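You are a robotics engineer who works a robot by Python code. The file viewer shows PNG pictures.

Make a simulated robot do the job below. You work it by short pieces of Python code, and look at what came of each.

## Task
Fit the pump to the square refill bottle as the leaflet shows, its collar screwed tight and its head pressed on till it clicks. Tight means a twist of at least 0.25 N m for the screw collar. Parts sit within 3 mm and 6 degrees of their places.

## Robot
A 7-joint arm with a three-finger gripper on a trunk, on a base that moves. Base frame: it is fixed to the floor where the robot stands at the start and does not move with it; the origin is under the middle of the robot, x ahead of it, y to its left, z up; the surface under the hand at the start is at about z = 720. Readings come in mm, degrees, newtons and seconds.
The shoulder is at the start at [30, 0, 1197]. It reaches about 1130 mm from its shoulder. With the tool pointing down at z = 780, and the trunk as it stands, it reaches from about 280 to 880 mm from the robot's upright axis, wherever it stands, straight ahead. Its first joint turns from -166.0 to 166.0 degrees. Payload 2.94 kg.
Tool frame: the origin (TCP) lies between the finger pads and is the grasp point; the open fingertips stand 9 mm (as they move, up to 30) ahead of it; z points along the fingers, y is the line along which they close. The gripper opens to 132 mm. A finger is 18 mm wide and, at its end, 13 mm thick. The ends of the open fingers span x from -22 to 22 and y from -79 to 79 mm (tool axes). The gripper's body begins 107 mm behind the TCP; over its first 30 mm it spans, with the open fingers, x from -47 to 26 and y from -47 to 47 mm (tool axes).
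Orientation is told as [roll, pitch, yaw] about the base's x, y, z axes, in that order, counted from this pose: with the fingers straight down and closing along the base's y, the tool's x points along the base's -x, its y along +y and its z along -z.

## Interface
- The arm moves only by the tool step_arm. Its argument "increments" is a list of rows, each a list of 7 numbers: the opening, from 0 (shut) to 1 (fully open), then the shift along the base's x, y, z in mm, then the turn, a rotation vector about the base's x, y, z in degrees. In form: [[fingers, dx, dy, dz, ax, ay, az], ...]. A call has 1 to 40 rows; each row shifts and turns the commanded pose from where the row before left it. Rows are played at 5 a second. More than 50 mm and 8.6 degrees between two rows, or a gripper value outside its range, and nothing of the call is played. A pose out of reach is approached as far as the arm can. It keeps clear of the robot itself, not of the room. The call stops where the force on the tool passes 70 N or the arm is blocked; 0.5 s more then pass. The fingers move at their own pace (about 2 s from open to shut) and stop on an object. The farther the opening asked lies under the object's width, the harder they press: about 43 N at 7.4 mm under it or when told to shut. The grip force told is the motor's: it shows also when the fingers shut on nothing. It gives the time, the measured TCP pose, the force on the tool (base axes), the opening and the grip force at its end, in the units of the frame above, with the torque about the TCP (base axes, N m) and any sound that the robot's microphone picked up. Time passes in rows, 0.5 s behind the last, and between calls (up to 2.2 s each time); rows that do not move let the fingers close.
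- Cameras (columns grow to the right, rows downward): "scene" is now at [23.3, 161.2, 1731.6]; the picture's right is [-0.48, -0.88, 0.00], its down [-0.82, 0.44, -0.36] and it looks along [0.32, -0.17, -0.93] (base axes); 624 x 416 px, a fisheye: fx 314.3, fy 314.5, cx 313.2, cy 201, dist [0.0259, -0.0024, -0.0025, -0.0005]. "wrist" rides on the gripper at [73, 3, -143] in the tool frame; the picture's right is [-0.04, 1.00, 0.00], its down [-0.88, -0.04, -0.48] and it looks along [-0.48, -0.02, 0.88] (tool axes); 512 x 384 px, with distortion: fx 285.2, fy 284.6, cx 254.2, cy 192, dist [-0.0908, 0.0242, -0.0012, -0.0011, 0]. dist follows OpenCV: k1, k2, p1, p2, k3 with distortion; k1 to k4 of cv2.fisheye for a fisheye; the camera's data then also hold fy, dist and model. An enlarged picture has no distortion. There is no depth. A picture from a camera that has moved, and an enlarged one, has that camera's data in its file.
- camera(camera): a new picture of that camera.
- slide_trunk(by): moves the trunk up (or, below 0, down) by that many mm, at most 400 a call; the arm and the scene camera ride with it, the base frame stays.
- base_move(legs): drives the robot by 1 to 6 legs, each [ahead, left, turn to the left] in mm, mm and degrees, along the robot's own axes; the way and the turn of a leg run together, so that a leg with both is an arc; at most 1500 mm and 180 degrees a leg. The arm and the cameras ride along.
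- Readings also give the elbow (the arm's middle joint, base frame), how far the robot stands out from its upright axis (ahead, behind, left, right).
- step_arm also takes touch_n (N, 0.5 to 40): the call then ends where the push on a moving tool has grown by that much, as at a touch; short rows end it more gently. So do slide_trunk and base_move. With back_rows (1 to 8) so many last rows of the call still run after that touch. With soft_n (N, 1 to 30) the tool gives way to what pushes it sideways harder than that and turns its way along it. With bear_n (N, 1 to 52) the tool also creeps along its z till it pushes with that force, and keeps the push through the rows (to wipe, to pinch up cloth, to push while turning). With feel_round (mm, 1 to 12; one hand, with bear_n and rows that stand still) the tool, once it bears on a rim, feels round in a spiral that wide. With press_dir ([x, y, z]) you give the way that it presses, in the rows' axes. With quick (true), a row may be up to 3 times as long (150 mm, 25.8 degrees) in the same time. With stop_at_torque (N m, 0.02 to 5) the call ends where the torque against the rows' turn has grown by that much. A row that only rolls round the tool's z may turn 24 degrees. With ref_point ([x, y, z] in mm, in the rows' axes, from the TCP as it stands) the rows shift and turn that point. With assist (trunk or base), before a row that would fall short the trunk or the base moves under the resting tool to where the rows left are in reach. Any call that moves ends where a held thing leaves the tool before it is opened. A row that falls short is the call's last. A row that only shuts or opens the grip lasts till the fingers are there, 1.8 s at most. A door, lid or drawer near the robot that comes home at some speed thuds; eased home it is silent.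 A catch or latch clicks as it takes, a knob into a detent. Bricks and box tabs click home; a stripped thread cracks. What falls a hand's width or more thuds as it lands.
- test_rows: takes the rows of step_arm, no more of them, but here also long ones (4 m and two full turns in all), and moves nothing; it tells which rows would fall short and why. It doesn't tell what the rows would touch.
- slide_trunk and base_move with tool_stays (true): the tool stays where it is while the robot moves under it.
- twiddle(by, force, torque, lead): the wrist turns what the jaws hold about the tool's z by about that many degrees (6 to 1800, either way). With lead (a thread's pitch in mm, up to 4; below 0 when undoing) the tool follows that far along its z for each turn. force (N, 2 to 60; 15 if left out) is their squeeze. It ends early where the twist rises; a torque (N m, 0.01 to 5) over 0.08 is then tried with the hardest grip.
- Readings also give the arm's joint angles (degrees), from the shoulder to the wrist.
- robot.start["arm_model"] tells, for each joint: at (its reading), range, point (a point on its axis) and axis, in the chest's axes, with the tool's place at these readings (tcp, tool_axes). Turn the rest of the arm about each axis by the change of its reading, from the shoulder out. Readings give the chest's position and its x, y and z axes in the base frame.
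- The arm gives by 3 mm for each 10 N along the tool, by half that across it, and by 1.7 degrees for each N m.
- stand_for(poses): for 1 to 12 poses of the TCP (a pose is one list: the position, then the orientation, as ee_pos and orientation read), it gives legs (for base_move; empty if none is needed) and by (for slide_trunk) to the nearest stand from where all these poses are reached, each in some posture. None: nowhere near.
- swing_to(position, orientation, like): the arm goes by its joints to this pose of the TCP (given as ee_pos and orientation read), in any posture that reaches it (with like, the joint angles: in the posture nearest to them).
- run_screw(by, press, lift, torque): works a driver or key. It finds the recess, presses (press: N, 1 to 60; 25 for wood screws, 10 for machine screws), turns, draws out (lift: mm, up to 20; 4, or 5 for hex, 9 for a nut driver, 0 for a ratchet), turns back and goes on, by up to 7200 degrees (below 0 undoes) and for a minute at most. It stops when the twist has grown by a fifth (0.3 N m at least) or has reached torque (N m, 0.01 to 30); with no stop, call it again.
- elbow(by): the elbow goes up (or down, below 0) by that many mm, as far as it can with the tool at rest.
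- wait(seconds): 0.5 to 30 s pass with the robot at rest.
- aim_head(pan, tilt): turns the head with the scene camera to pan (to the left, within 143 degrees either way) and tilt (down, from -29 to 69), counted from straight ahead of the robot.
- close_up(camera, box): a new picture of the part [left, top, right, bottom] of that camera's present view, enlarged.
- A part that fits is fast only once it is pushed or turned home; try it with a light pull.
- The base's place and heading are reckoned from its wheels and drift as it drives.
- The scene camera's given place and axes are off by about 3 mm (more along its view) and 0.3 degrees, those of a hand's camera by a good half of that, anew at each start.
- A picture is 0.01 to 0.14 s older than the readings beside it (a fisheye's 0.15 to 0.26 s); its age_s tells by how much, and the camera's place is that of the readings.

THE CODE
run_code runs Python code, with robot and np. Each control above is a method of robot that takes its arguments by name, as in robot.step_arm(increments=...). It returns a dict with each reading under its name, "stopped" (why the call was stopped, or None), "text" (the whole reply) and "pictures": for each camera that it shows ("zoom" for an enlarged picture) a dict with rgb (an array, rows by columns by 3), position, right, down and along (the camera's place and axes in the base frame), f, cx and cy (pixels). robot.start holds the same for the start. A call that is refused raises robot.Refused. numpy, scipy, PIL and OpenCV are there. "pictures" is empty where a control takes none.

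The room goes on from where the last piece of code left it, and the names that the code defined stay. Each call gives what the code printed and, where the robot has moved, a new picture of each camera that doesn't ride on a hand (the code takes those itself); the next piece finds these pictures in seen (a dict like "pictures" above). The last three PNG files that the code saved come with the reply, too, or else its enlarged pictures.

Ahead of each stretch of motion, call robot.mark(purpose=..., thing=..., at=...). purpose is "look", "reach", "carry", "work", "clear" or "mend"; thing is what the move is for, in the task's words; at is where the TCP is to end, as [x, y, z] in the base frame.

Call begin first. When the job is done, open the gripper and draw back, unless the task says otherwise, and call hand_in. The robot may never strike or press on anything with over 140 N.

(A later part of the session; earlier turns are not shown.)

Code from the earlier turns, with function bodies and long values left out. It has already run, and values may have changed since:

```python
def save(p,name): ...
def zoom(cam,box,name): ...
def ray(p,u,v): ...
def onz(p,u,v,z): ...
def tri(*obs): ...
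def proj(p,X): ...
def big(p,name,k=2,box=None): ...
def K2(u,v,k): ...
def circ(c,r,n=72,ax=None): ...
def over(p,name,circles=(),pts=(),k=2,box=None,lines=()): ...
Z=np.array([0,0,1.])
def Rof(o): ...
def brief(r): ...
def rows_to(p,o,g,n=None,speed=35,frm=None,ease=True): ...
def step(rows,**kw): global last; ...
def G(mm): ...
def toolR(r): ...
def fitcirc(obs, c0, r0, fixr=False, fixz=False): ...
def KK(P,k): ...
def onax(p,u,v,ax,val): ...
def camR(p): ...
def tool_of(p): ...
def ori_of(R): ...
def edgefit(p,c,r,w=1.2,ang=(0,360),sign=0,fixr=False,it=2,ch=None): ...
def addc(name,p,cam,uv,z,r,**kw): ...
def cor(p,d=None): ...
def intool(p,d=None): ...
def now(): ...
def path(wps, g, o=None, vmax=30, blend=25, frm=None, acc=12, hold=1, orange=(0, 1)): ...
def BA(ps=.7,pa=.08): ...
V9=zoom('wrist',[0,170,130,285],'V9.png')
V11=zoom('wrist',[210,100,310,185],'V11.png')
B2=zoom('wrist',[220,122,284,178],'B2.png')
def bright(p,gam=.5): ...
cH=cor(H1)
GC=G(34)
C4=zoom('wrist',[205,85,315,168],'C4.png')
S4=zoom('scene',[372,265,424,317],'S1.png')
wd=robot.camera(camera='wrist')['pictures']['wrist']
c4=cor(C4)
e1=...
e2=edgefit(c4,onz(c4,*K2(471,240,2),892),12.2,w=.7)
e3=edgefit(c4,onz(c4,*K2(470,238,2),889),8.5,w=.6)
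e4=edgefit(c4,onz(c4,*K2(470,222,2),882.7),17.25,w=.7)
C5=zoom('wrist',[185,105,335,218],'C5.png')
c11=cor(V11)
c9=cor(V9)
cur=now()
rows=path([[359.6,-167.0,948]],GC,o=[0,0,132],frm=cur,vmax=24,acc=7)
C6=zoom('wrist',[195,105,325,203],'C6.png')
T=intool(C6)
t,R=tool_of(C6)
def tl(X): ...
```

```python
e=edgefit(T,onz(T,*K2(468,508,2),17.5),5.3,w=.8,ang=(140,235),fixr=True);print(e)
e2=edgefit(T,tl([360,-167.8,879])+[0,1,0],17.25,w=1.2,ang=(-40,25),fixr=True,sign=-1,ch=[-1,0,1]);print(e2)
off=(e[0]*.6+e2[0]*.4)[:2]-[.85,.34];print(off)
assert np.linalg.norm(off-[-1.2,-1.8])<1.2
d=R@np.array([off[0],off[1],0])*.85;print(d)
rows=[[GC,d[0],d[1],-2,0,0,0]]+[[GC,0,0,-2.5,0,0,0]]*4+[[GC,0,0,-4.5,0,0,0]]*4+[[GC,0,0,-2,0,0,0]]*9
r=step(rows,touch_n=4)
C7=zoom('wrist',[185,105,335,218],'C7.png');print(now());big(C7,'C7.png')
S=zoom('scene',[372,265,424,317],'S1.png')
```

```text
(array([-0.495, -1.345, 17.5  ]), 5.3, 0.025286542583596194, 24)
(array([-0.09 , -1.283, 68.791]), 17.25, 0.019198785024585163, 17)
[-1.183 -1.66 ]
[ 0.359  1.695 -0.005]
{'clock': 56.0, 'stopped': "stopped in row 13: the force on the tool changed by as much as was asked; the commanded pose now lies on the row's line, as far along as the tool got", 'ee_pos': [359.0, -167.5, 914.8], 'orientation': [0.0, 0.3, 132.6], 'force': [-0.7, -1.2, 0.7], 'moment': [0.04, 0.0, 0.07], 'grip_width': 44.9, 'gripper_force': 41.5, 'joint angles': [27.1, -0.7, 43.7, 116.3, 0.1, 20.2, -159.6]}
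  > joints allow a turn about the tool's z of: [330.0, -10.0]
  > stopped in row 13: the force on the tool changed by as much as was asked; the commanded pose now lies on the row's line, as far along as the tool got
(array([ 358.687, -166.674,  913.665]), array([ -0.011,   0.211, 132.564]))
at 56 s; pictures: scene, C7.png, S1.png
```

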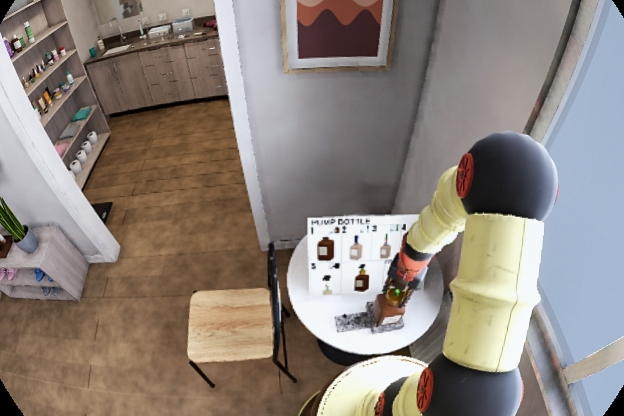

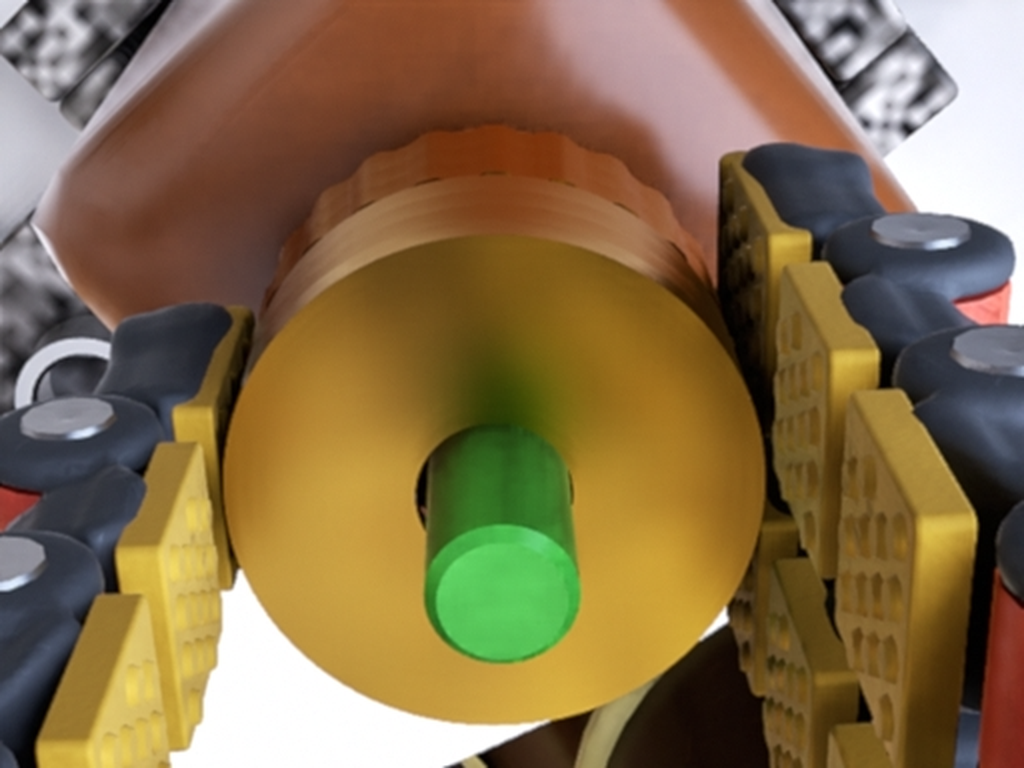

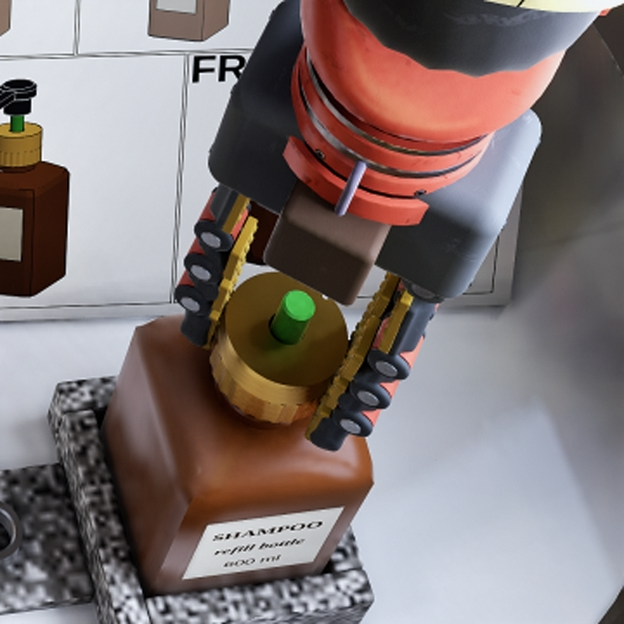

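```python
t,R=tool_of(C7)
robot.mark(purpose='work',thing='screw collar',at=[360.5,-168.5,902])
ref=[float(x) for x in R@np.array([1.4,.2,0])]
rows=[[GC,0,0,0,0,0,-8],[GC,0,0,0,0,0,-12]]+[[GC,0,0,0,0,0,-20]]*7
try:
    r=step(rows,bear_n=5,stop_at_torque=.2,ref_point=ref)
except robot.Refused as ex:
    print('refused',ex)
C8=zoom('wrist',[185,105,335,218],'C8.png');print(now());big(C8,'C8.png')
S=zoom('scene',[372,265,424,317],'S1.png')
```

```text
{'clock': 58.6, 'stopped': None, 'ee_pos': [361.2, -168.6, 912.8], 'orientation': [-0.2, 0.4, -27.7], 'force': [-2.3, 2.2, 3.2], 'moment': [0.0, 0.0, 0.03], 'grip_width': 44.9, 'gripper_force': 41.2, 'joint angles': [27.0, -0.2, 44.1, 115.1, -0.4, 21.2, 1.2]}
  > joints allow a turn about the tool's z of: [170.0, -170.0]
(array([ 361.294, -167.978,  913.706]), array([ -0.127,   0.341, -27.585]))
at 59 s; pictures: scene, C8.png, S1.png
```

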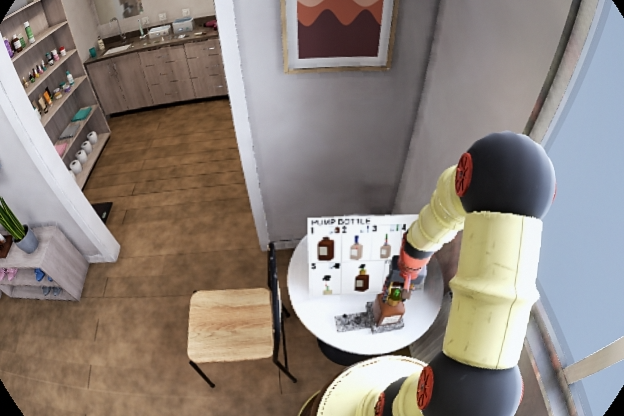

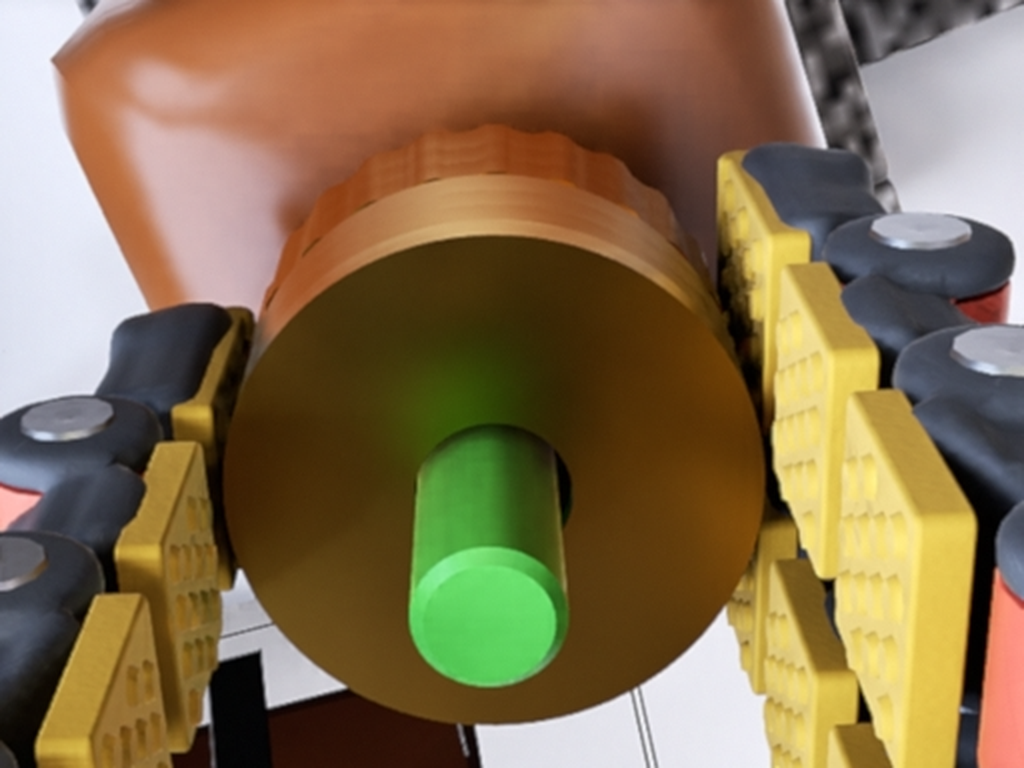

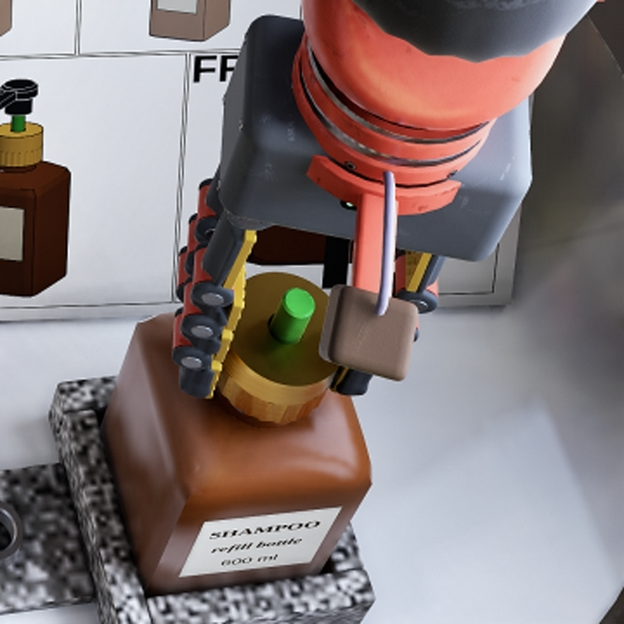

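```python
def stem(C):
    T=intool(C); im=np.asarray(C['rgb']).astype(int)
    m=(im[...,1]>im[...,0]+50)&(im[...,1]>im[...,2]+40); ys,xs=np.nonzero(m); v=ys.max(); u=xs[ys>v-3].mean()
    out=[]
    for z in (-15,-25):
        c=onz(T,u,v,z)+[5.4,0,0]; e=edgefit(T,c,5.3,w=.45,it=3); out.append((e[0].round(2),round(float(e[1]),3)))
    return out
print(stem(C7));print(stem(C8))
t,R=tool_of(C8)
ref=[float(x) for x in R@np.array([1.0,.2,0])]
rows=[[GC,0,0,0,0,0,-12]]+[[GC,0,0,0,0,0,-20]]*7+[[GC,0,0,0,0,0,-10]]
r=step(rows,bear_n=5,stop_at_torque=.2,ref_point=ref)
C9=zoom('wrist',[185,115,335,228],'C9.png');print(now());big(C9,'C9.png');print(stem(C9))
S=zoom('scene',[372,265,424,317],'S1.png')
```

```text
[(array([  0.4 ,   0.51, -15.  ]), 5.302), (array([  6.62,   0.87, -25.  ]), 5.54)]
[(array([ -1.49,  -0.59, -15.  ]), 5.427), (array([  4.73,  -0.57, -25.  ]), 5.296)]
{'clock': 61.3, 'stopped': None, 'ee_pos': [359.6, -168.0, 910.6], 'orientation': [-0.3, 0.3, 170.2], 'force': [-0.8, 0.3, 1.2], 'moment': [0.13, 0.0, 0.02], 'grip_width': 44.9, 'gripper_force': 41.3, 'joint angles': [27.3, 0.1, 43.6, 116.2, 0.9, 19.8, 161.6]}
  > joints allow a turn about the tool's z of: [10.0, -330.0]
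(array([ 358.687, -167.077,  910.89 ]), array([ -0.073,   0.194, 170.182]))
[(array([ -2.27,   0.73, -15.  ]), 5.394), (array([  4.24,   0.85, -25.  ]), 5.699)]
at 61 s; pictures: scene, C9.png, S1.png
```

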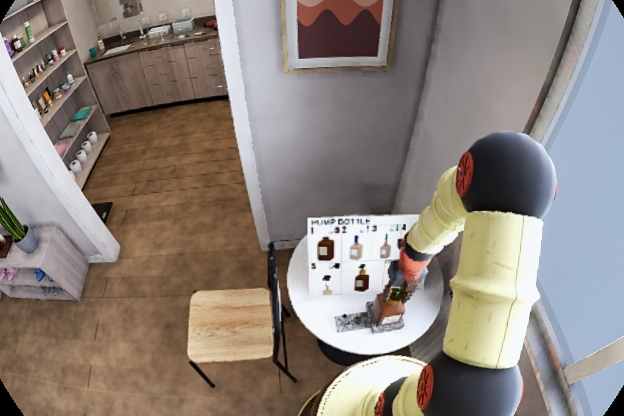

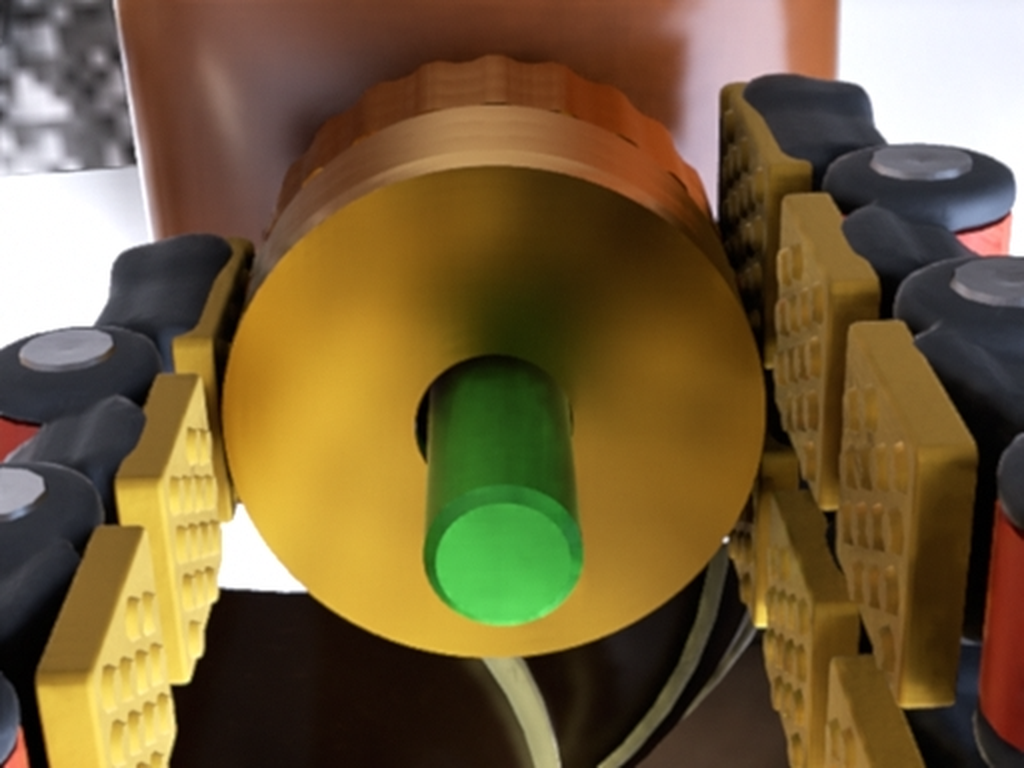

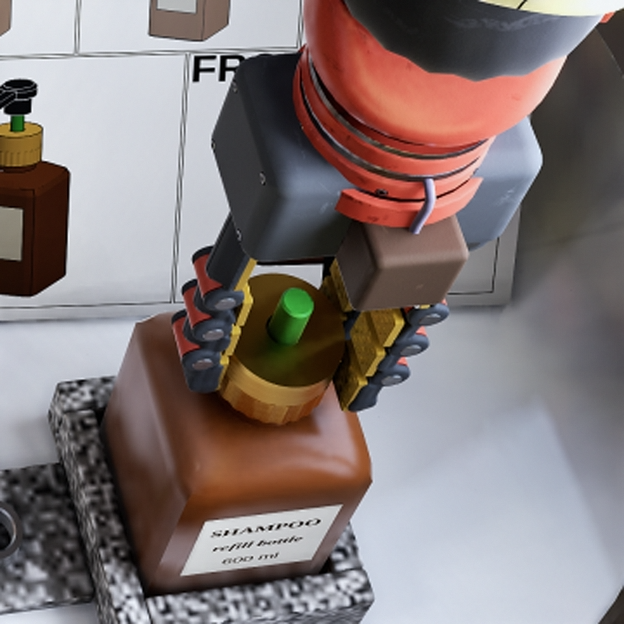

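```python
t,R=tool_of(C9); d=R@np.array([.85,.1,0])
GO=G(56)
def unwind(d=(0,0,0),tilt=(0,0)):
    rows=[[GO,0,0,0,0,0,0],[GO,float(d[0]),float(d[1]),float(d[2]),tilt[0],tilt[1],8]]+[[GO,0,0,0,0,0,23.2]]*13+[[GO,0,0,0,0,0,10.4]]
    return step(rows)
r=unwind([d[0],d[1],.5])
C10=zoom('wrist',[185,115,335,228],'C10.png');print(now())
T=intool(C10);e=edgefit(T,[.5,.5,3],22.9,w=2.5,it=4);print(e);over(T,'C10.png',[e[:2]])
```

```text
{'clock': 65.4, 'stopped': None, 'ee_pos': [360.4, -169.7, 911.1], 'orientation': [0.0, 0.3, 130.7], 'force': [0.1, -0.2, -0.5], 'moment': [0.02, 0.0, 0.02], 'grip_width': 55.6, 'gripper_force': 0.0, 'joint angles': [27.1, 0.4, 43.2, 116.4, -0.3, 19.7, -157.5]}
  > joints allow a turn about the tool's z of: [330.0, -10.0]
(array([ 360.177, -167.757,  910.877]), array([  0.138,   0.117, 130.719]))
(array([-0.011, -0.389,  3.   ]), np.float64(22.8465939180144), 0.029420906896184817, 85)
at 65 s; pictures: scene, C10.png
```

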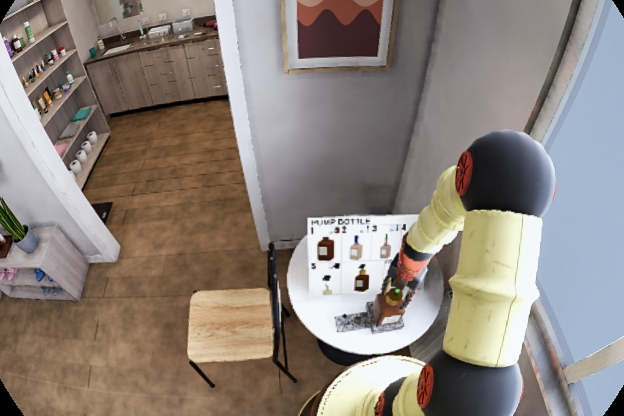

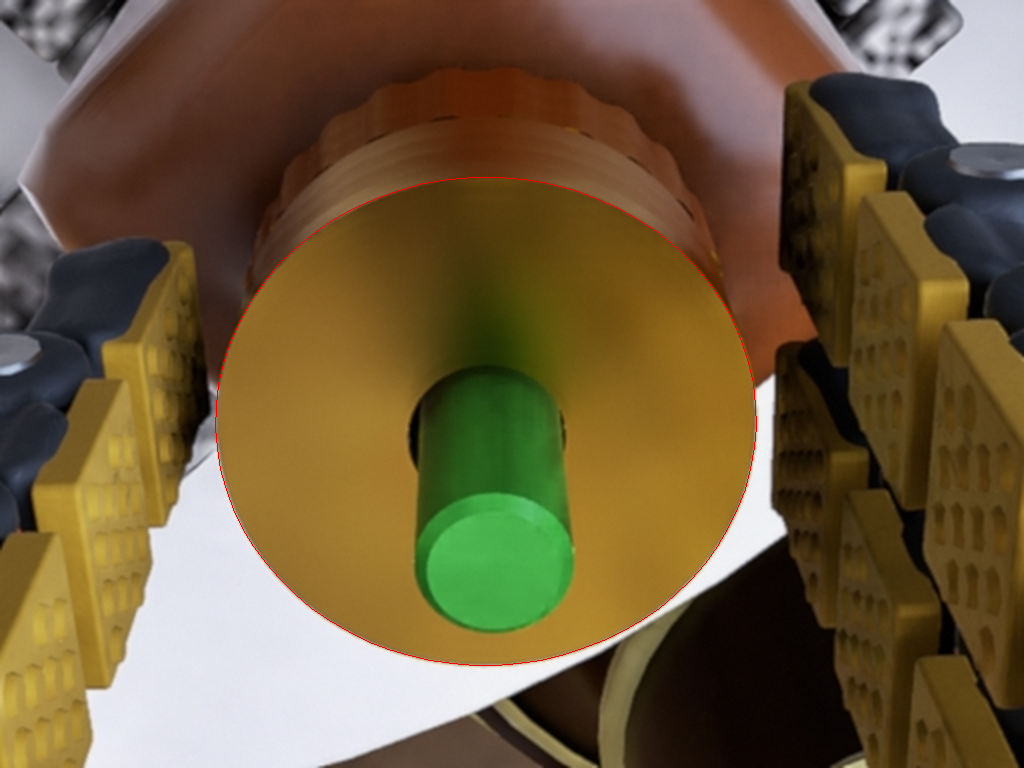

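```python
GM=G(42.8)
r=step([[GM,0,0,0,0,0,0]]*2)
def stroke(n=17,deg=18):
    rows=[[GM,0,0,0,0,0,-9]]+[[GM,0,0,0,0,0,-deg]]*n+[[GM,0,0,0,0,0,-7]]
    return step(rows,bear_n=4,stop_at_torque=.15)
if r['gripper_force']>8:
    r=stroke()
C11=zoom('wrist',[185,115,335,228],'C11.png');print(now());print(stem(C11))
T=intool(C11);e=edgefit(T,[.5,.5,3],22.9,w=2.5,it=4);print(e);over(T,'C11.png',[e[:2]])
```

```text
{'clock': 66.6, 'stopped': None, 'ee_pos': [360.7, -169.4, 910.6], 'orientation': [0.0, 0.2, 130.1], 'force': [1.6, 0.2, 1.0], 'moment': [0.01, -0.01, 0.03], 'grip_width': 45.1, 'gripper_force': 7.8, 'joint angles': [27.1, 0.5, 43.2, 116.3, -0.4, 19.7, -156.8]}
  > mean force: [0.4, 0.41, 0.26]
  > joints allow a turn about the tool's z of: [330.0, -10.0]
(array([ 359.424, -167.362,  911.263]), array([  0.149,   0.127, 130.17 ]))
[(array([ -3.28,   0.6 , -15.  ]), 5.382), (array([  3.36,   0.71, -25.  ]), 5.714)]
(array([-0.227,  0.148,  3.   ]), np.float64(22.948649973812955), 0.032890169251050594, 86)
at 67 s; pictures: scene, C11.png
```

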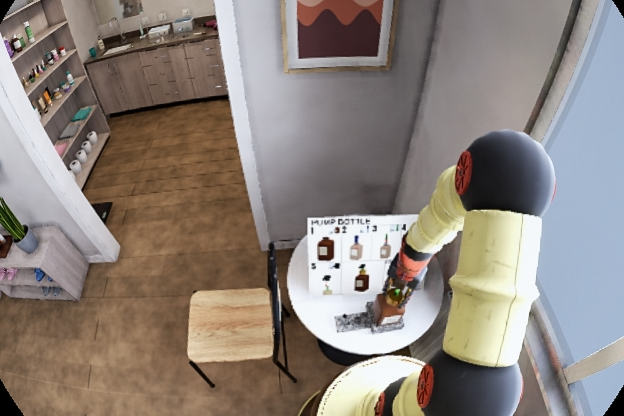

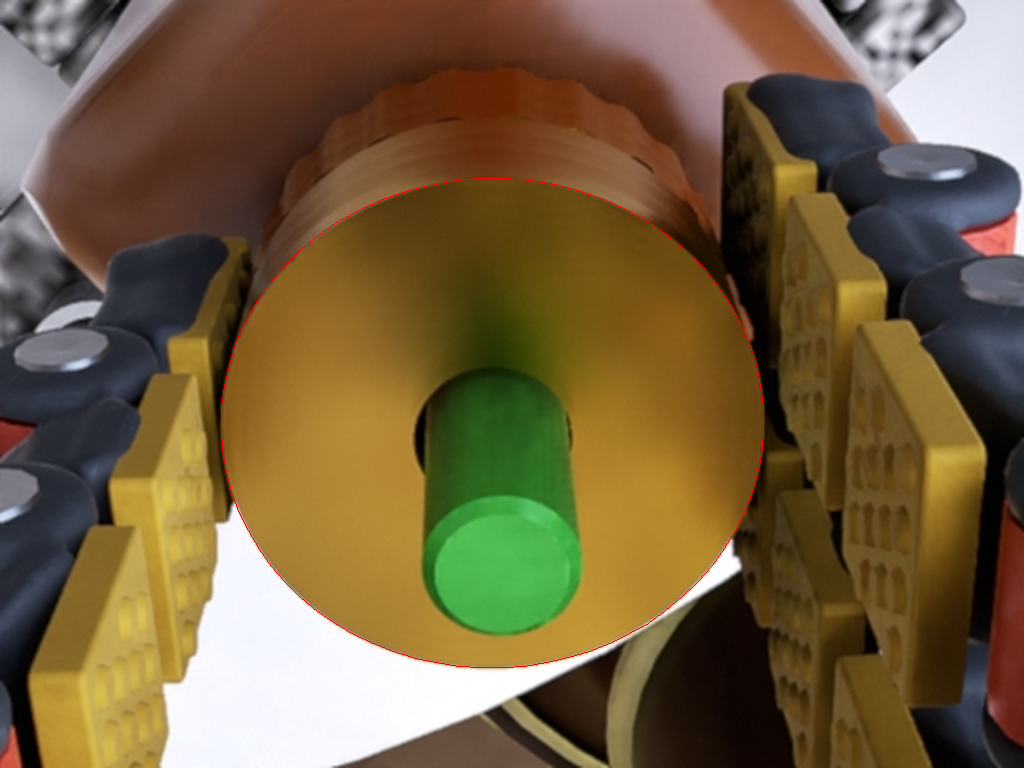

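```python
r=stroke()
C11=zoom('wrist',[185,115,335,228],'C11.png');print(now());print(stem(C11))
T=intool(C11);e=edgefit(T,[.5,.5,3],22.9,w=2.5,it=4);print(e);over(T,'C11.png',[e[:2]])
```

```text
{'clock': 70.9, 'stopped': None, 'ee_pos': [360.8, -167.7, 905.0], 'orientation': [-0.2, 0.1, 168.1], 'force': [-1.3, 0.7, 2.1], 'moment': [-0.01, 0.11, 0.05], 'grip_width': 45.1, 'gripper_force': 8.3, 'joint angles': [27.2, 1.7, 42.5, 116.5, 0.5, 19.0, 164.2]}
  > joints allow a turn about the tool's z of: [0.0, -330.0]
(array([ 359.91 , -168.621,  906.659]), array([ -0.016,   0.058, 168.225]))
[(array([ -5.97,   0.48, -15.  ]), 5.592), (array([  0.03,   0.46, -25.  ]), 5.236)]
(array([-0.368,  0.146,  3.   ]), np.float64(23.105443006732582), 0.030006793460874093, 85)
at 71 s; pictures: scene, C11.png
```

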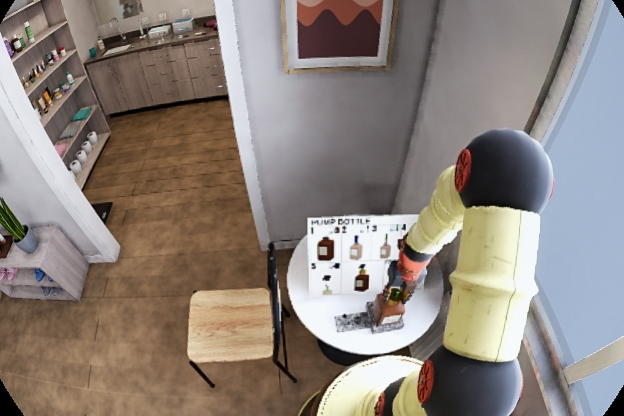

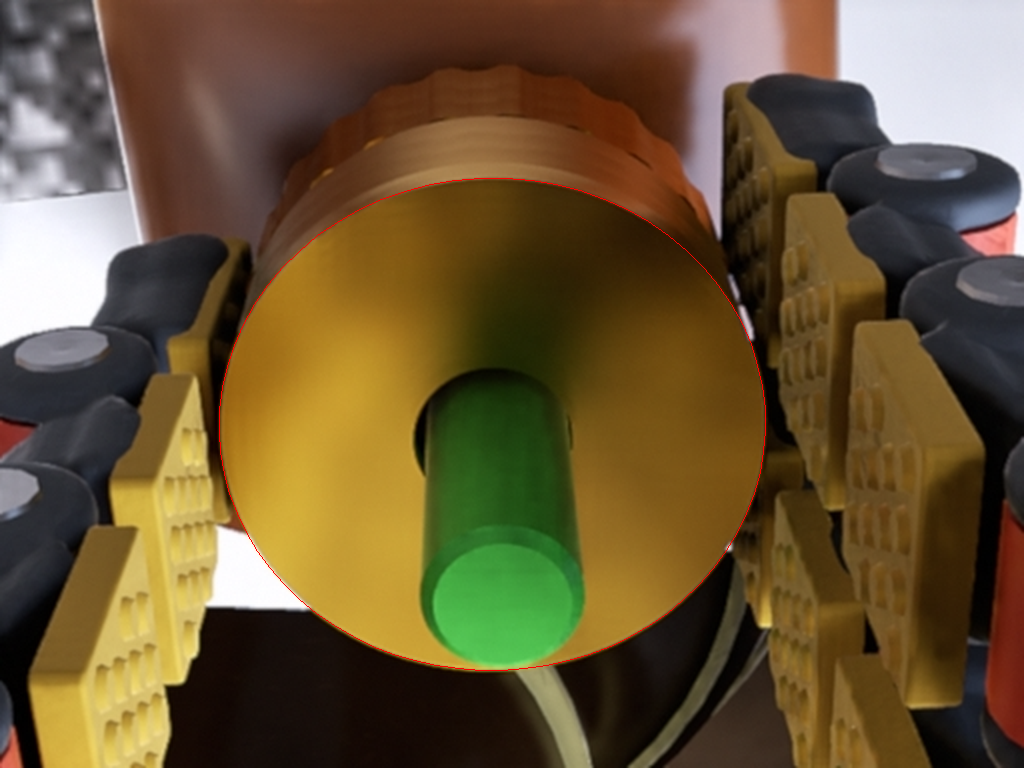

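```python
r=unwind([0,0,1])
r=step([[G(42),0,0,0,0,0,0]]*2)
GM=G(42)
rows=[[GM,0,0,0,0,0,-9]]+[[GM,0,0,0,0,0,-16]]*19+[[GM,0,0,0,0,0,-7]]
r=step(rows,bear_n=4,stop_at_torque=.15)
C12=zoom('wrist',[185,115,335,228],'C12.png');print(now());print(stem(C12))
T=intool(C12);e=edgefit(T,[.5,.5,3],22.9,w=2.5,it=4);print(e);over(T,'C12.png',[e[:2]])
S=zoom('scene',[372,275,424,327],'S1.png')
```

```text
{'clock': 75.0, 'stopped': None, 'ee_pos': [360.7, -169.0, 905.6], 'orientation': [0.1, 0.3, 128.4], 'force': [-0.4, 0.3, 0.1], 'moment': [0.02, 0.01, 0.01], 'grip_width': 55.6, 'gripper_force': 0.1, 'joint angles': [27.0, 1.6, 42.3, 116.7, -0.5, 19.0, -154.8]}
  > joints allow a turn about the tool's z of: [320.0, -10.0]
{'clock': 76.2, 'stopped': None, 'ee_pos': [360.7, -168.9, 905.1], 'orientation': [0.2, 0.3, 128.2], 'force': [0.5, 0.0, -0.3], 'moment': [0.01, 0.0, -0.02], 'grip_width': 44.7, 'gripper_force': 11.7, 'joint angles': [27.0, 1.7, 42.4, 116.7, -0.5, 19.0, -154.7]}
  > mean force: [0.22, 0.34, -0.06]
  > joints allow a turn about the tool's z of: [320.0, -10.0]
{'clock': 80.9, 'stopped': None, 'ee_pos': [361.8, -168.2, 902.1], 'orientation': [0.1, 0.4, 168.0], 'force': [-2.1, -0.1, 4.2], 'moment': [0.03, 0.08, 0.05], 'grip_width': 44.7, 'gripper_force': 12.5, 'joint angles': [27.1, 2.5, 42.0, 117.0, 0.2, 18.0, 164.7]}
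  > joints allow a turn about the tool's z of: [0.0, -330.0]
(array([ 360.382, -168.779,  903.559]), array([  0.252,   0.441, 167.987]))
[(array([ -8.81,   0.4 , -15.  ]), 5.508), (array([ -2.29,   0.61, -25.  ]), 5.379)]
(array([-0.727,  0.223,  3.   ]), np.float64(23.019155620850306), 0.037101250785035234, 85)
at 81 s; pictures: scene, C12.png, S1.png
```

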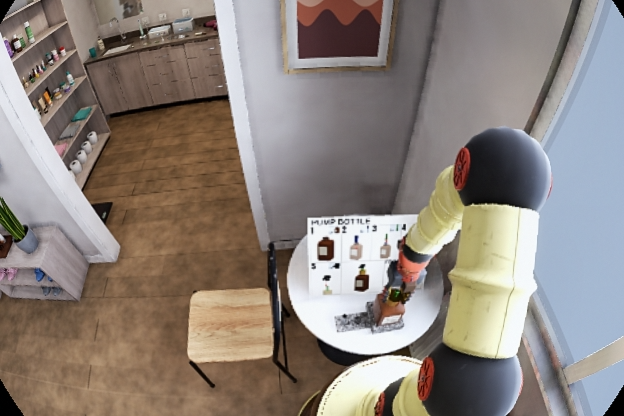

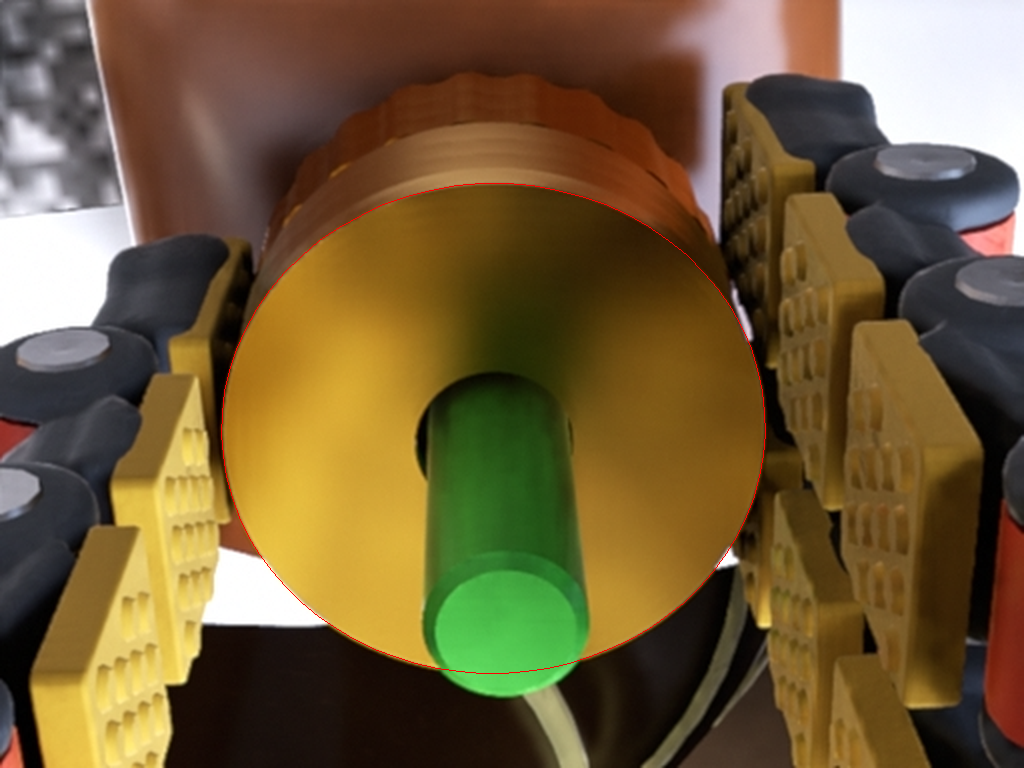

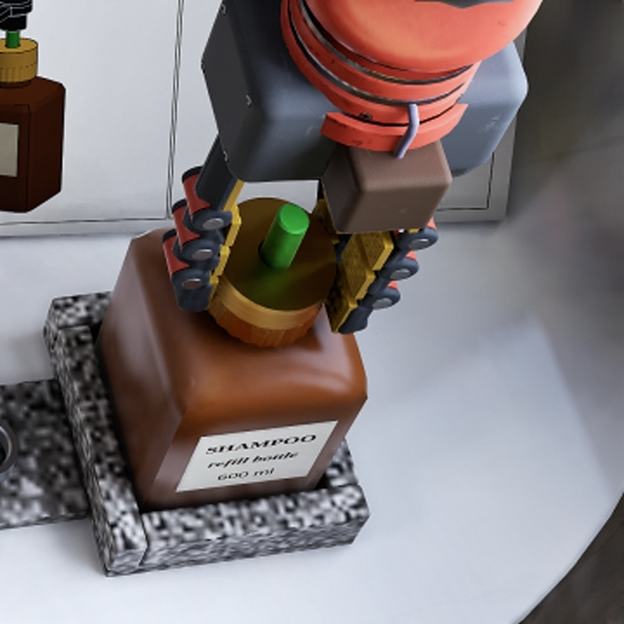

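```python
r=unwind([-.4,0,1],tilt=(-.1,-.2))
GM=G(41.3)
r=step([[GM,0,0,0,0,0,0]]*2)
rows=[[GM,0,0,0,0,0,-8]]+[[GM,0,0,0,0,0,-12]]*26
r=step(rows,bear_n=4,stop_at_torque=.15)
C13=zoom('wrist',[185,115,335,228],'C13.png');print(now());print(stem(C13))
T=intool(C13);e=edgefit(T,[.5,.5,3],22.9,w=2.5,it=4);print(e);over(T,'C13.png',[e[:2]])
S=zoom('scene',[372,275,424,327],'S1.png')
```

```text
{'clock': 85.2, 'stopped': None, 'ee_pos': [362.4, -169.2, 902.8], 'orientation': [0.3, 0.6, 128.3], 'force': [0.2, -0.3, -0.1], 'moment': [0.0, -0.02, -0.02], 'grip_width': 55.7, 'gripper_force': 0.1, 'joint angles': [26.8, 2.5, 42.0, 117.0, -1.3, 18.0, -153.9]}
  > joints allow a turn about the tool's z of: [320.0, -10.0]
{'clock': 86.6, 'stopped': None, 'ee_pos': [362.3, -169.5, 902.7], 'orientation': [0.3, 0.5, 128.2], 'force': [-0.5, 1.1, 1.2], 'moment': [-0.01, 0.01, -0.02], 'grip_width': 45.0, 'gripper_force': 16.2, 'joint angles': [26.8, 2.5, 42.0, 116.9, -1.4, 18.1, -153.9]}
  > mean force: [-0.2, 0.15, 0.37]
  > joints allow a turn about the tool's z of: [320.0, -10.0]
{'clock': 89.6, 'stopped': 'stopped in row 13: the torque grew by the amount asked; the commanded pose is now the measured one', 'ee_pos': [360.4, -168.2, 900.5], 'orientation': [0.4, 1.0, 1.6], 'force': [0.8, 0.6, -0.3], 'moment': [0.05, 0.04, -0.16], 'grip_width': 44.7, 'gripper_force': 16.5, 'joint angles': [27.1, 2.2, 43.3, 115.3, -0.1, 20.1, -28.6]}
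  > joints allow a turn about the tool's z of: [200.0, -140.0]
  > stopped in row 13: the torque grew by the amount asked; the commanded pose is now the measured one
(array([ 362.569, -167.914,  901.546]), array([0.472, 0.843, 1.734]))
[(array([ -7.76,  -0.33, -15.  ]), 5.67), (array([ -1.41,  -0.11, -25.  ]), 5.423)]
(array([0.485, 0.184, 3.   ]), np.float64(23.078285213994917), 0.048142879135015804, 78)
at 90 s; pictures: scene, C13.png, S1.png
```

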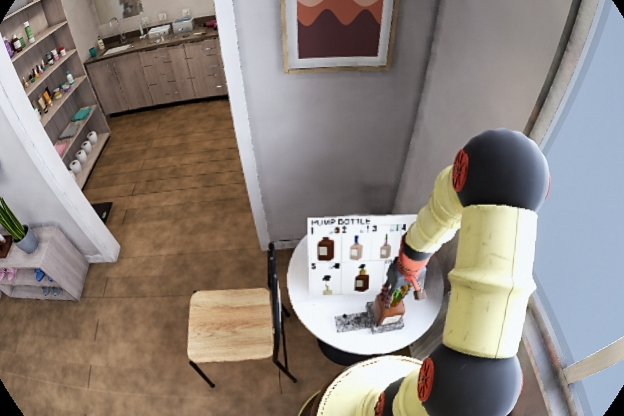

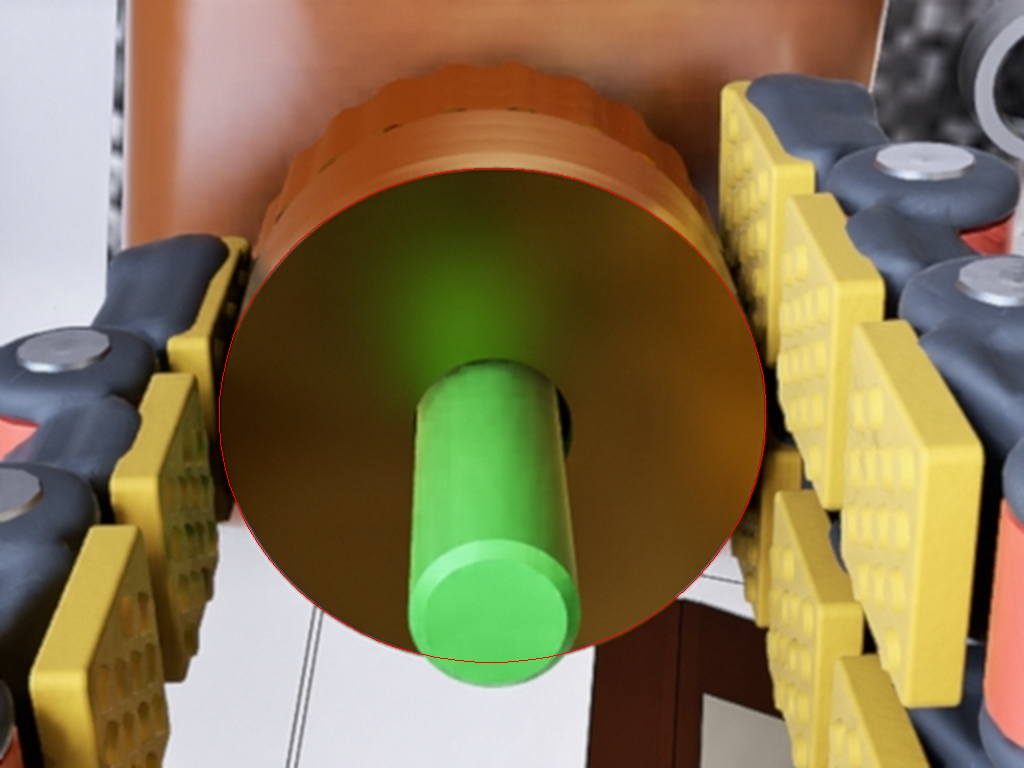

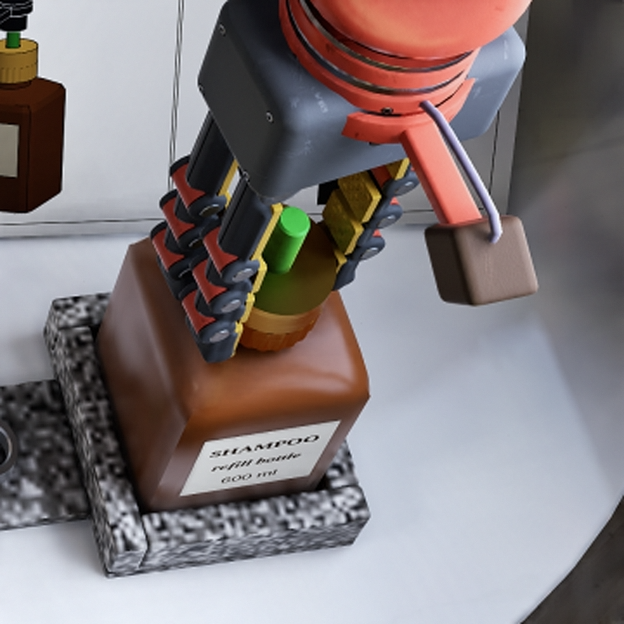

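```python
rows=[[GC,0,0,0,-.3,-.6,-1]]+[[GC,0,0,0,0,0,-2]]*5+[[GC,0,0,0,0,0,0]]*2
r=step(rows,stop_at_torque=.6)
C14=zoom('wrist',[165,95,355,238],'C14.png');print(now());big(C14,'C14.png')
```

```text
{'clock': 92.0, 'stopped': None, 'ee_pos': [360.8, -168.1, 900.5], 'orientation': [0.1, 0.1, -8.1], 'force': [-0.2, 0.5, 0.5], 'moment': [0.04, -0.1, 0.45], 'grip_width': 44.7, 'gripper_force': 40.1, 'joint angles': [27.2, 1.8, 43.6, 115.7, 0.5, 18.9, -19.5]}
  > mean force: [0.14, -0.36, -0.1]
  > joints allow a turn about the tool's z of: [190.0, -150.0]
(array([ 361.898, -167.917,  902.043]), array([ 0.235,  0.061, -8.063]))
at 92 s; pictures: scene, C14.png
```

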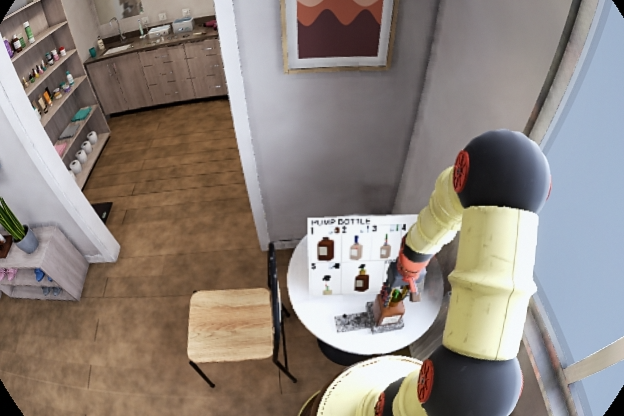

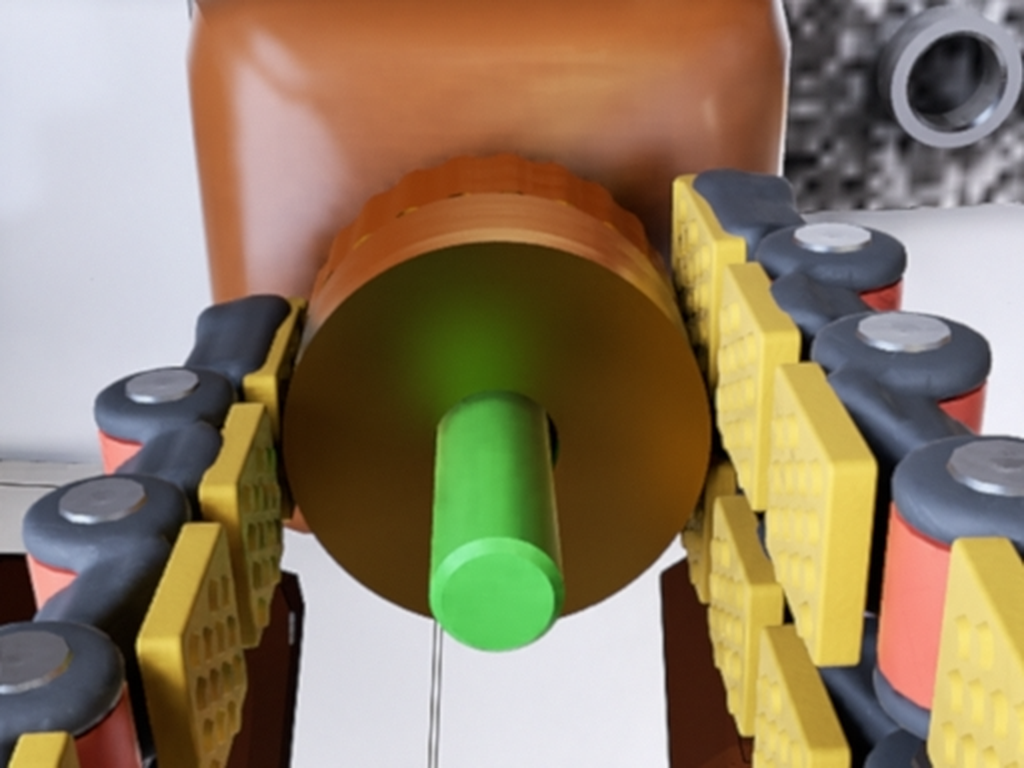

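```python
bH=bright(cH,.45); bB=bright(cor(B2),.45)
for z in (741,744,747):
    a=edgefit(bH,onz(bH,*K2(473,264,2),z),14,w=.8); b=edgefit(bB,onz(bB,*K2(487,260,2),z),14,w=.8);print(a,b)
zt=744
a=edgefit(bH,onz(bH,*K2(473,264,2),zt),14,w=.8);hc=a[0]
over(bH,'H1.png',[(hc,a[1]),(hc-3*Z,17),(hc-10*Z,17),(hc-25*Z,13)])
n1=onz(bB,*K2(573,668,2),738);n0=onz(bB,*K2(517,395,2),738);c0=onz(bB,*K2(487,258,2),738)
print(np.degrees(np.arctan2(*(n1-n0)[1::-1])),np.degrees(np.arctan2(*(n1-c0)[1::-1])),np.linalg.norm(n1-c0))
L1=zoom('scene',[318,262,352,296],'L1.png');big(bright(L1,.6),'L1.png',1.3)
```

```text
(array([ 716.139, -203.11 ,  741.   ]), np.float64(14.415141286972098), 0.039400544892462364, 89) (array([ 713.404, -205.868,  741.   ]), np.float64(14.157362682918247), 0.05210544379893456, 90)
(array([ 715.281, -204.188,  744.   ]), np.float64(14.216480539599127), 0.03870922042119318, 89) (array([ 713.232, -205.756,  744.   ]), np.float64(14.068573881875478), 0.051381599115279286, 90)
(array([ 714.424, -205.265,  747.   ]), np.float64(14.018285200028526), 0.03371389404818537, 89) (array([ 713.064, -205.635,  747.   ]), np.float64(13.97810353083293), 0.05097304448374018, 90)
-2.948854159943046 -2.697310831753527 51.788293007577565
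at 92 s; pictures: H1.png, L1.png
```

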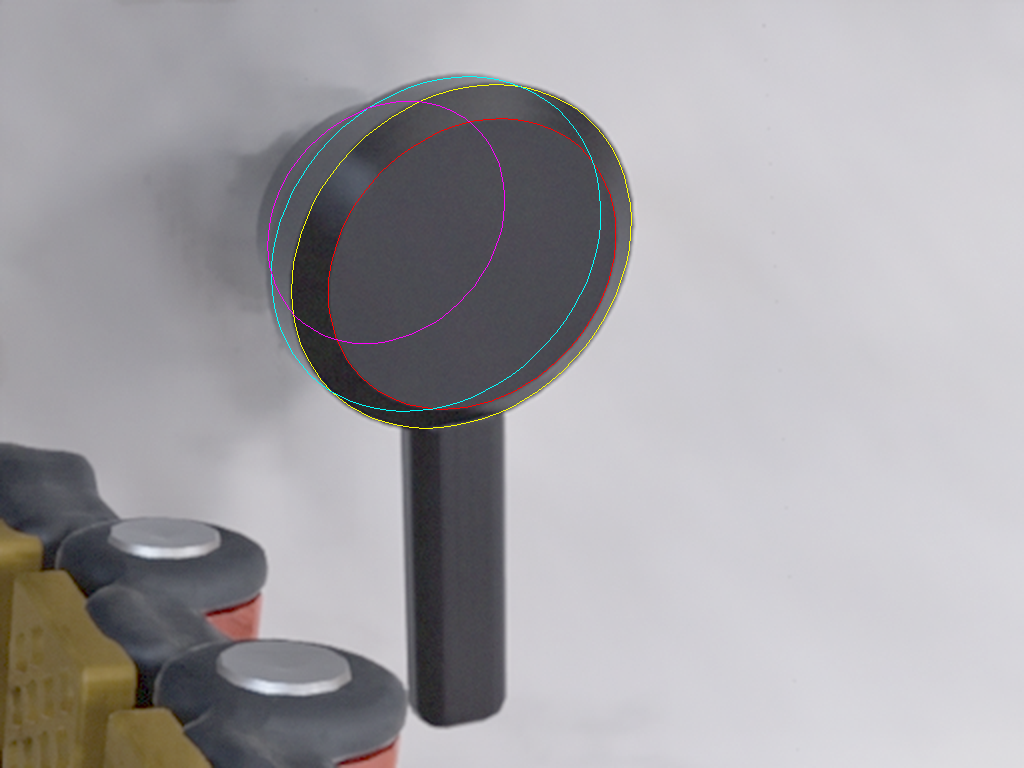

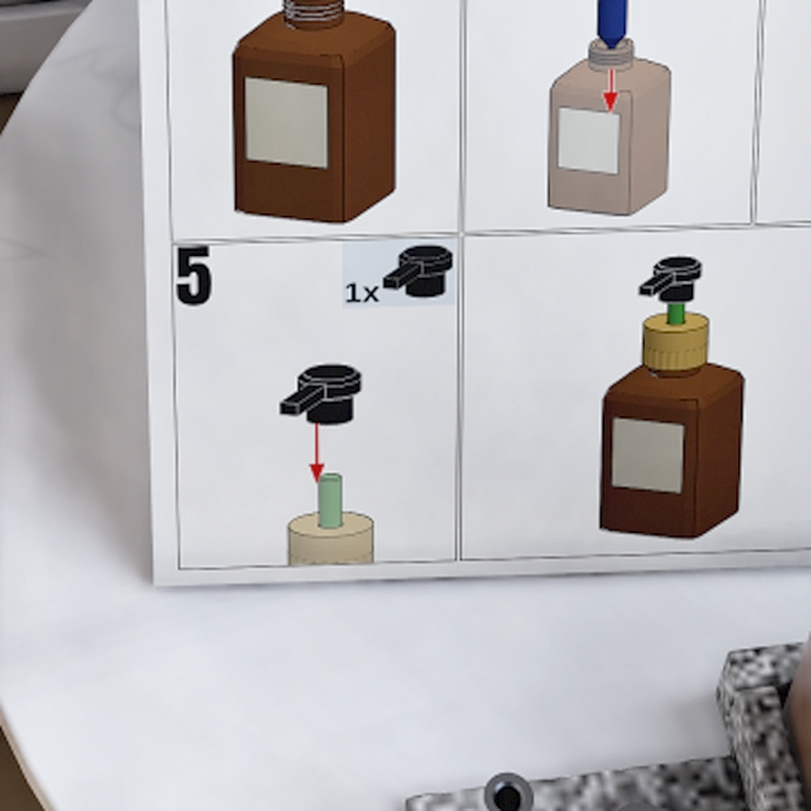

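```python
robot.mark(purpose='clear',thing='screw collar',at=[361,-168,990])
r=step([[G(54),0,0,0,0,0,0]])
cur=now()
rows=path([[cur[0][0],cur[0][1],1058],[737,-211,1058],[737,-211,835],[716,-205.7,790]],G(50),o=[0,0,0],frm=cur,vmax=42,acc=9,blend=[80,75,25])
print(len(rows),robot.test_rows(increments=rows)['text'])
Pp=cur[0]+np.cumsum(np.array(rows)[:,1:4],0)
print(np.c_[(Pp[:,0]-610.5)*.972-(Pp[:,1]+173)*.235,Pp[:,2]-980].round(0).T)
robot.mark(purpose='reach',thing='pump head',at=[714,-205.4,758])
r=step(rows)
H2=zoom('wrist',[190,105,330,210],'H2.png');big(bright(H2),'H2.png');print(now())
```

```text
{'clock': 93.0, 'stopped': None, 'ee_pos': [360.6, -168.0, 902.2], 'orientation': [0.0, 0.1, -9.1], 'force': [-0.5, 0.5, -1.0], 'moment': [-0.04, -0.03, -0.06], 'grip_width': 53.5, 'gripper_force': 0.1, 'joint angles': [27.2, 1.8, 43.5, 115.7, 0.5, 19.1, -18.5]}
  > mean force: [-0.06, -0.1, -0.94]
  > joints allow a turn about the tool's z of: [190.0, -150.0]
24 every row is in reach
[[-243. -243. -243. -243. -236. -211. -173. -133.  -94.  -54.  -14.   25.
    65.  103.  127.  132.  132.  132.  132.  127.  118.  112.  110.  110.]
 [ -71.  -57.  -33.   -2.   37.   67.   78.   78.   78.   78.   78.   78.
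    78.   67.   37.   -3.  -43.  -83. -122. -152. -173. -185. -190. -190.]]
{'clock': 98.3, 'stopped': None, 'ee_pos': [716.3, -205.7, 788.1], 'orientation': [0.0, 0.3, 0.0], 'force': [0.6, -0.2, 0.5], 'moment': [-0.02, 0.03, -0.02], 'grip_width': 49.7, 'gripper_force': 0.0, 'joint angles': [16.8, 52.3, 25.2, 60.7, 0.0, 41.8, -16.6]}
  > joints allow a turn about the tool's z of: [180.0, -150.0]
(array([ 716.159, -206.15 ,  789.529]), array([ 0.075,  0.235, -0.069]))
at 98 s; pictures: scene, H2.png
```

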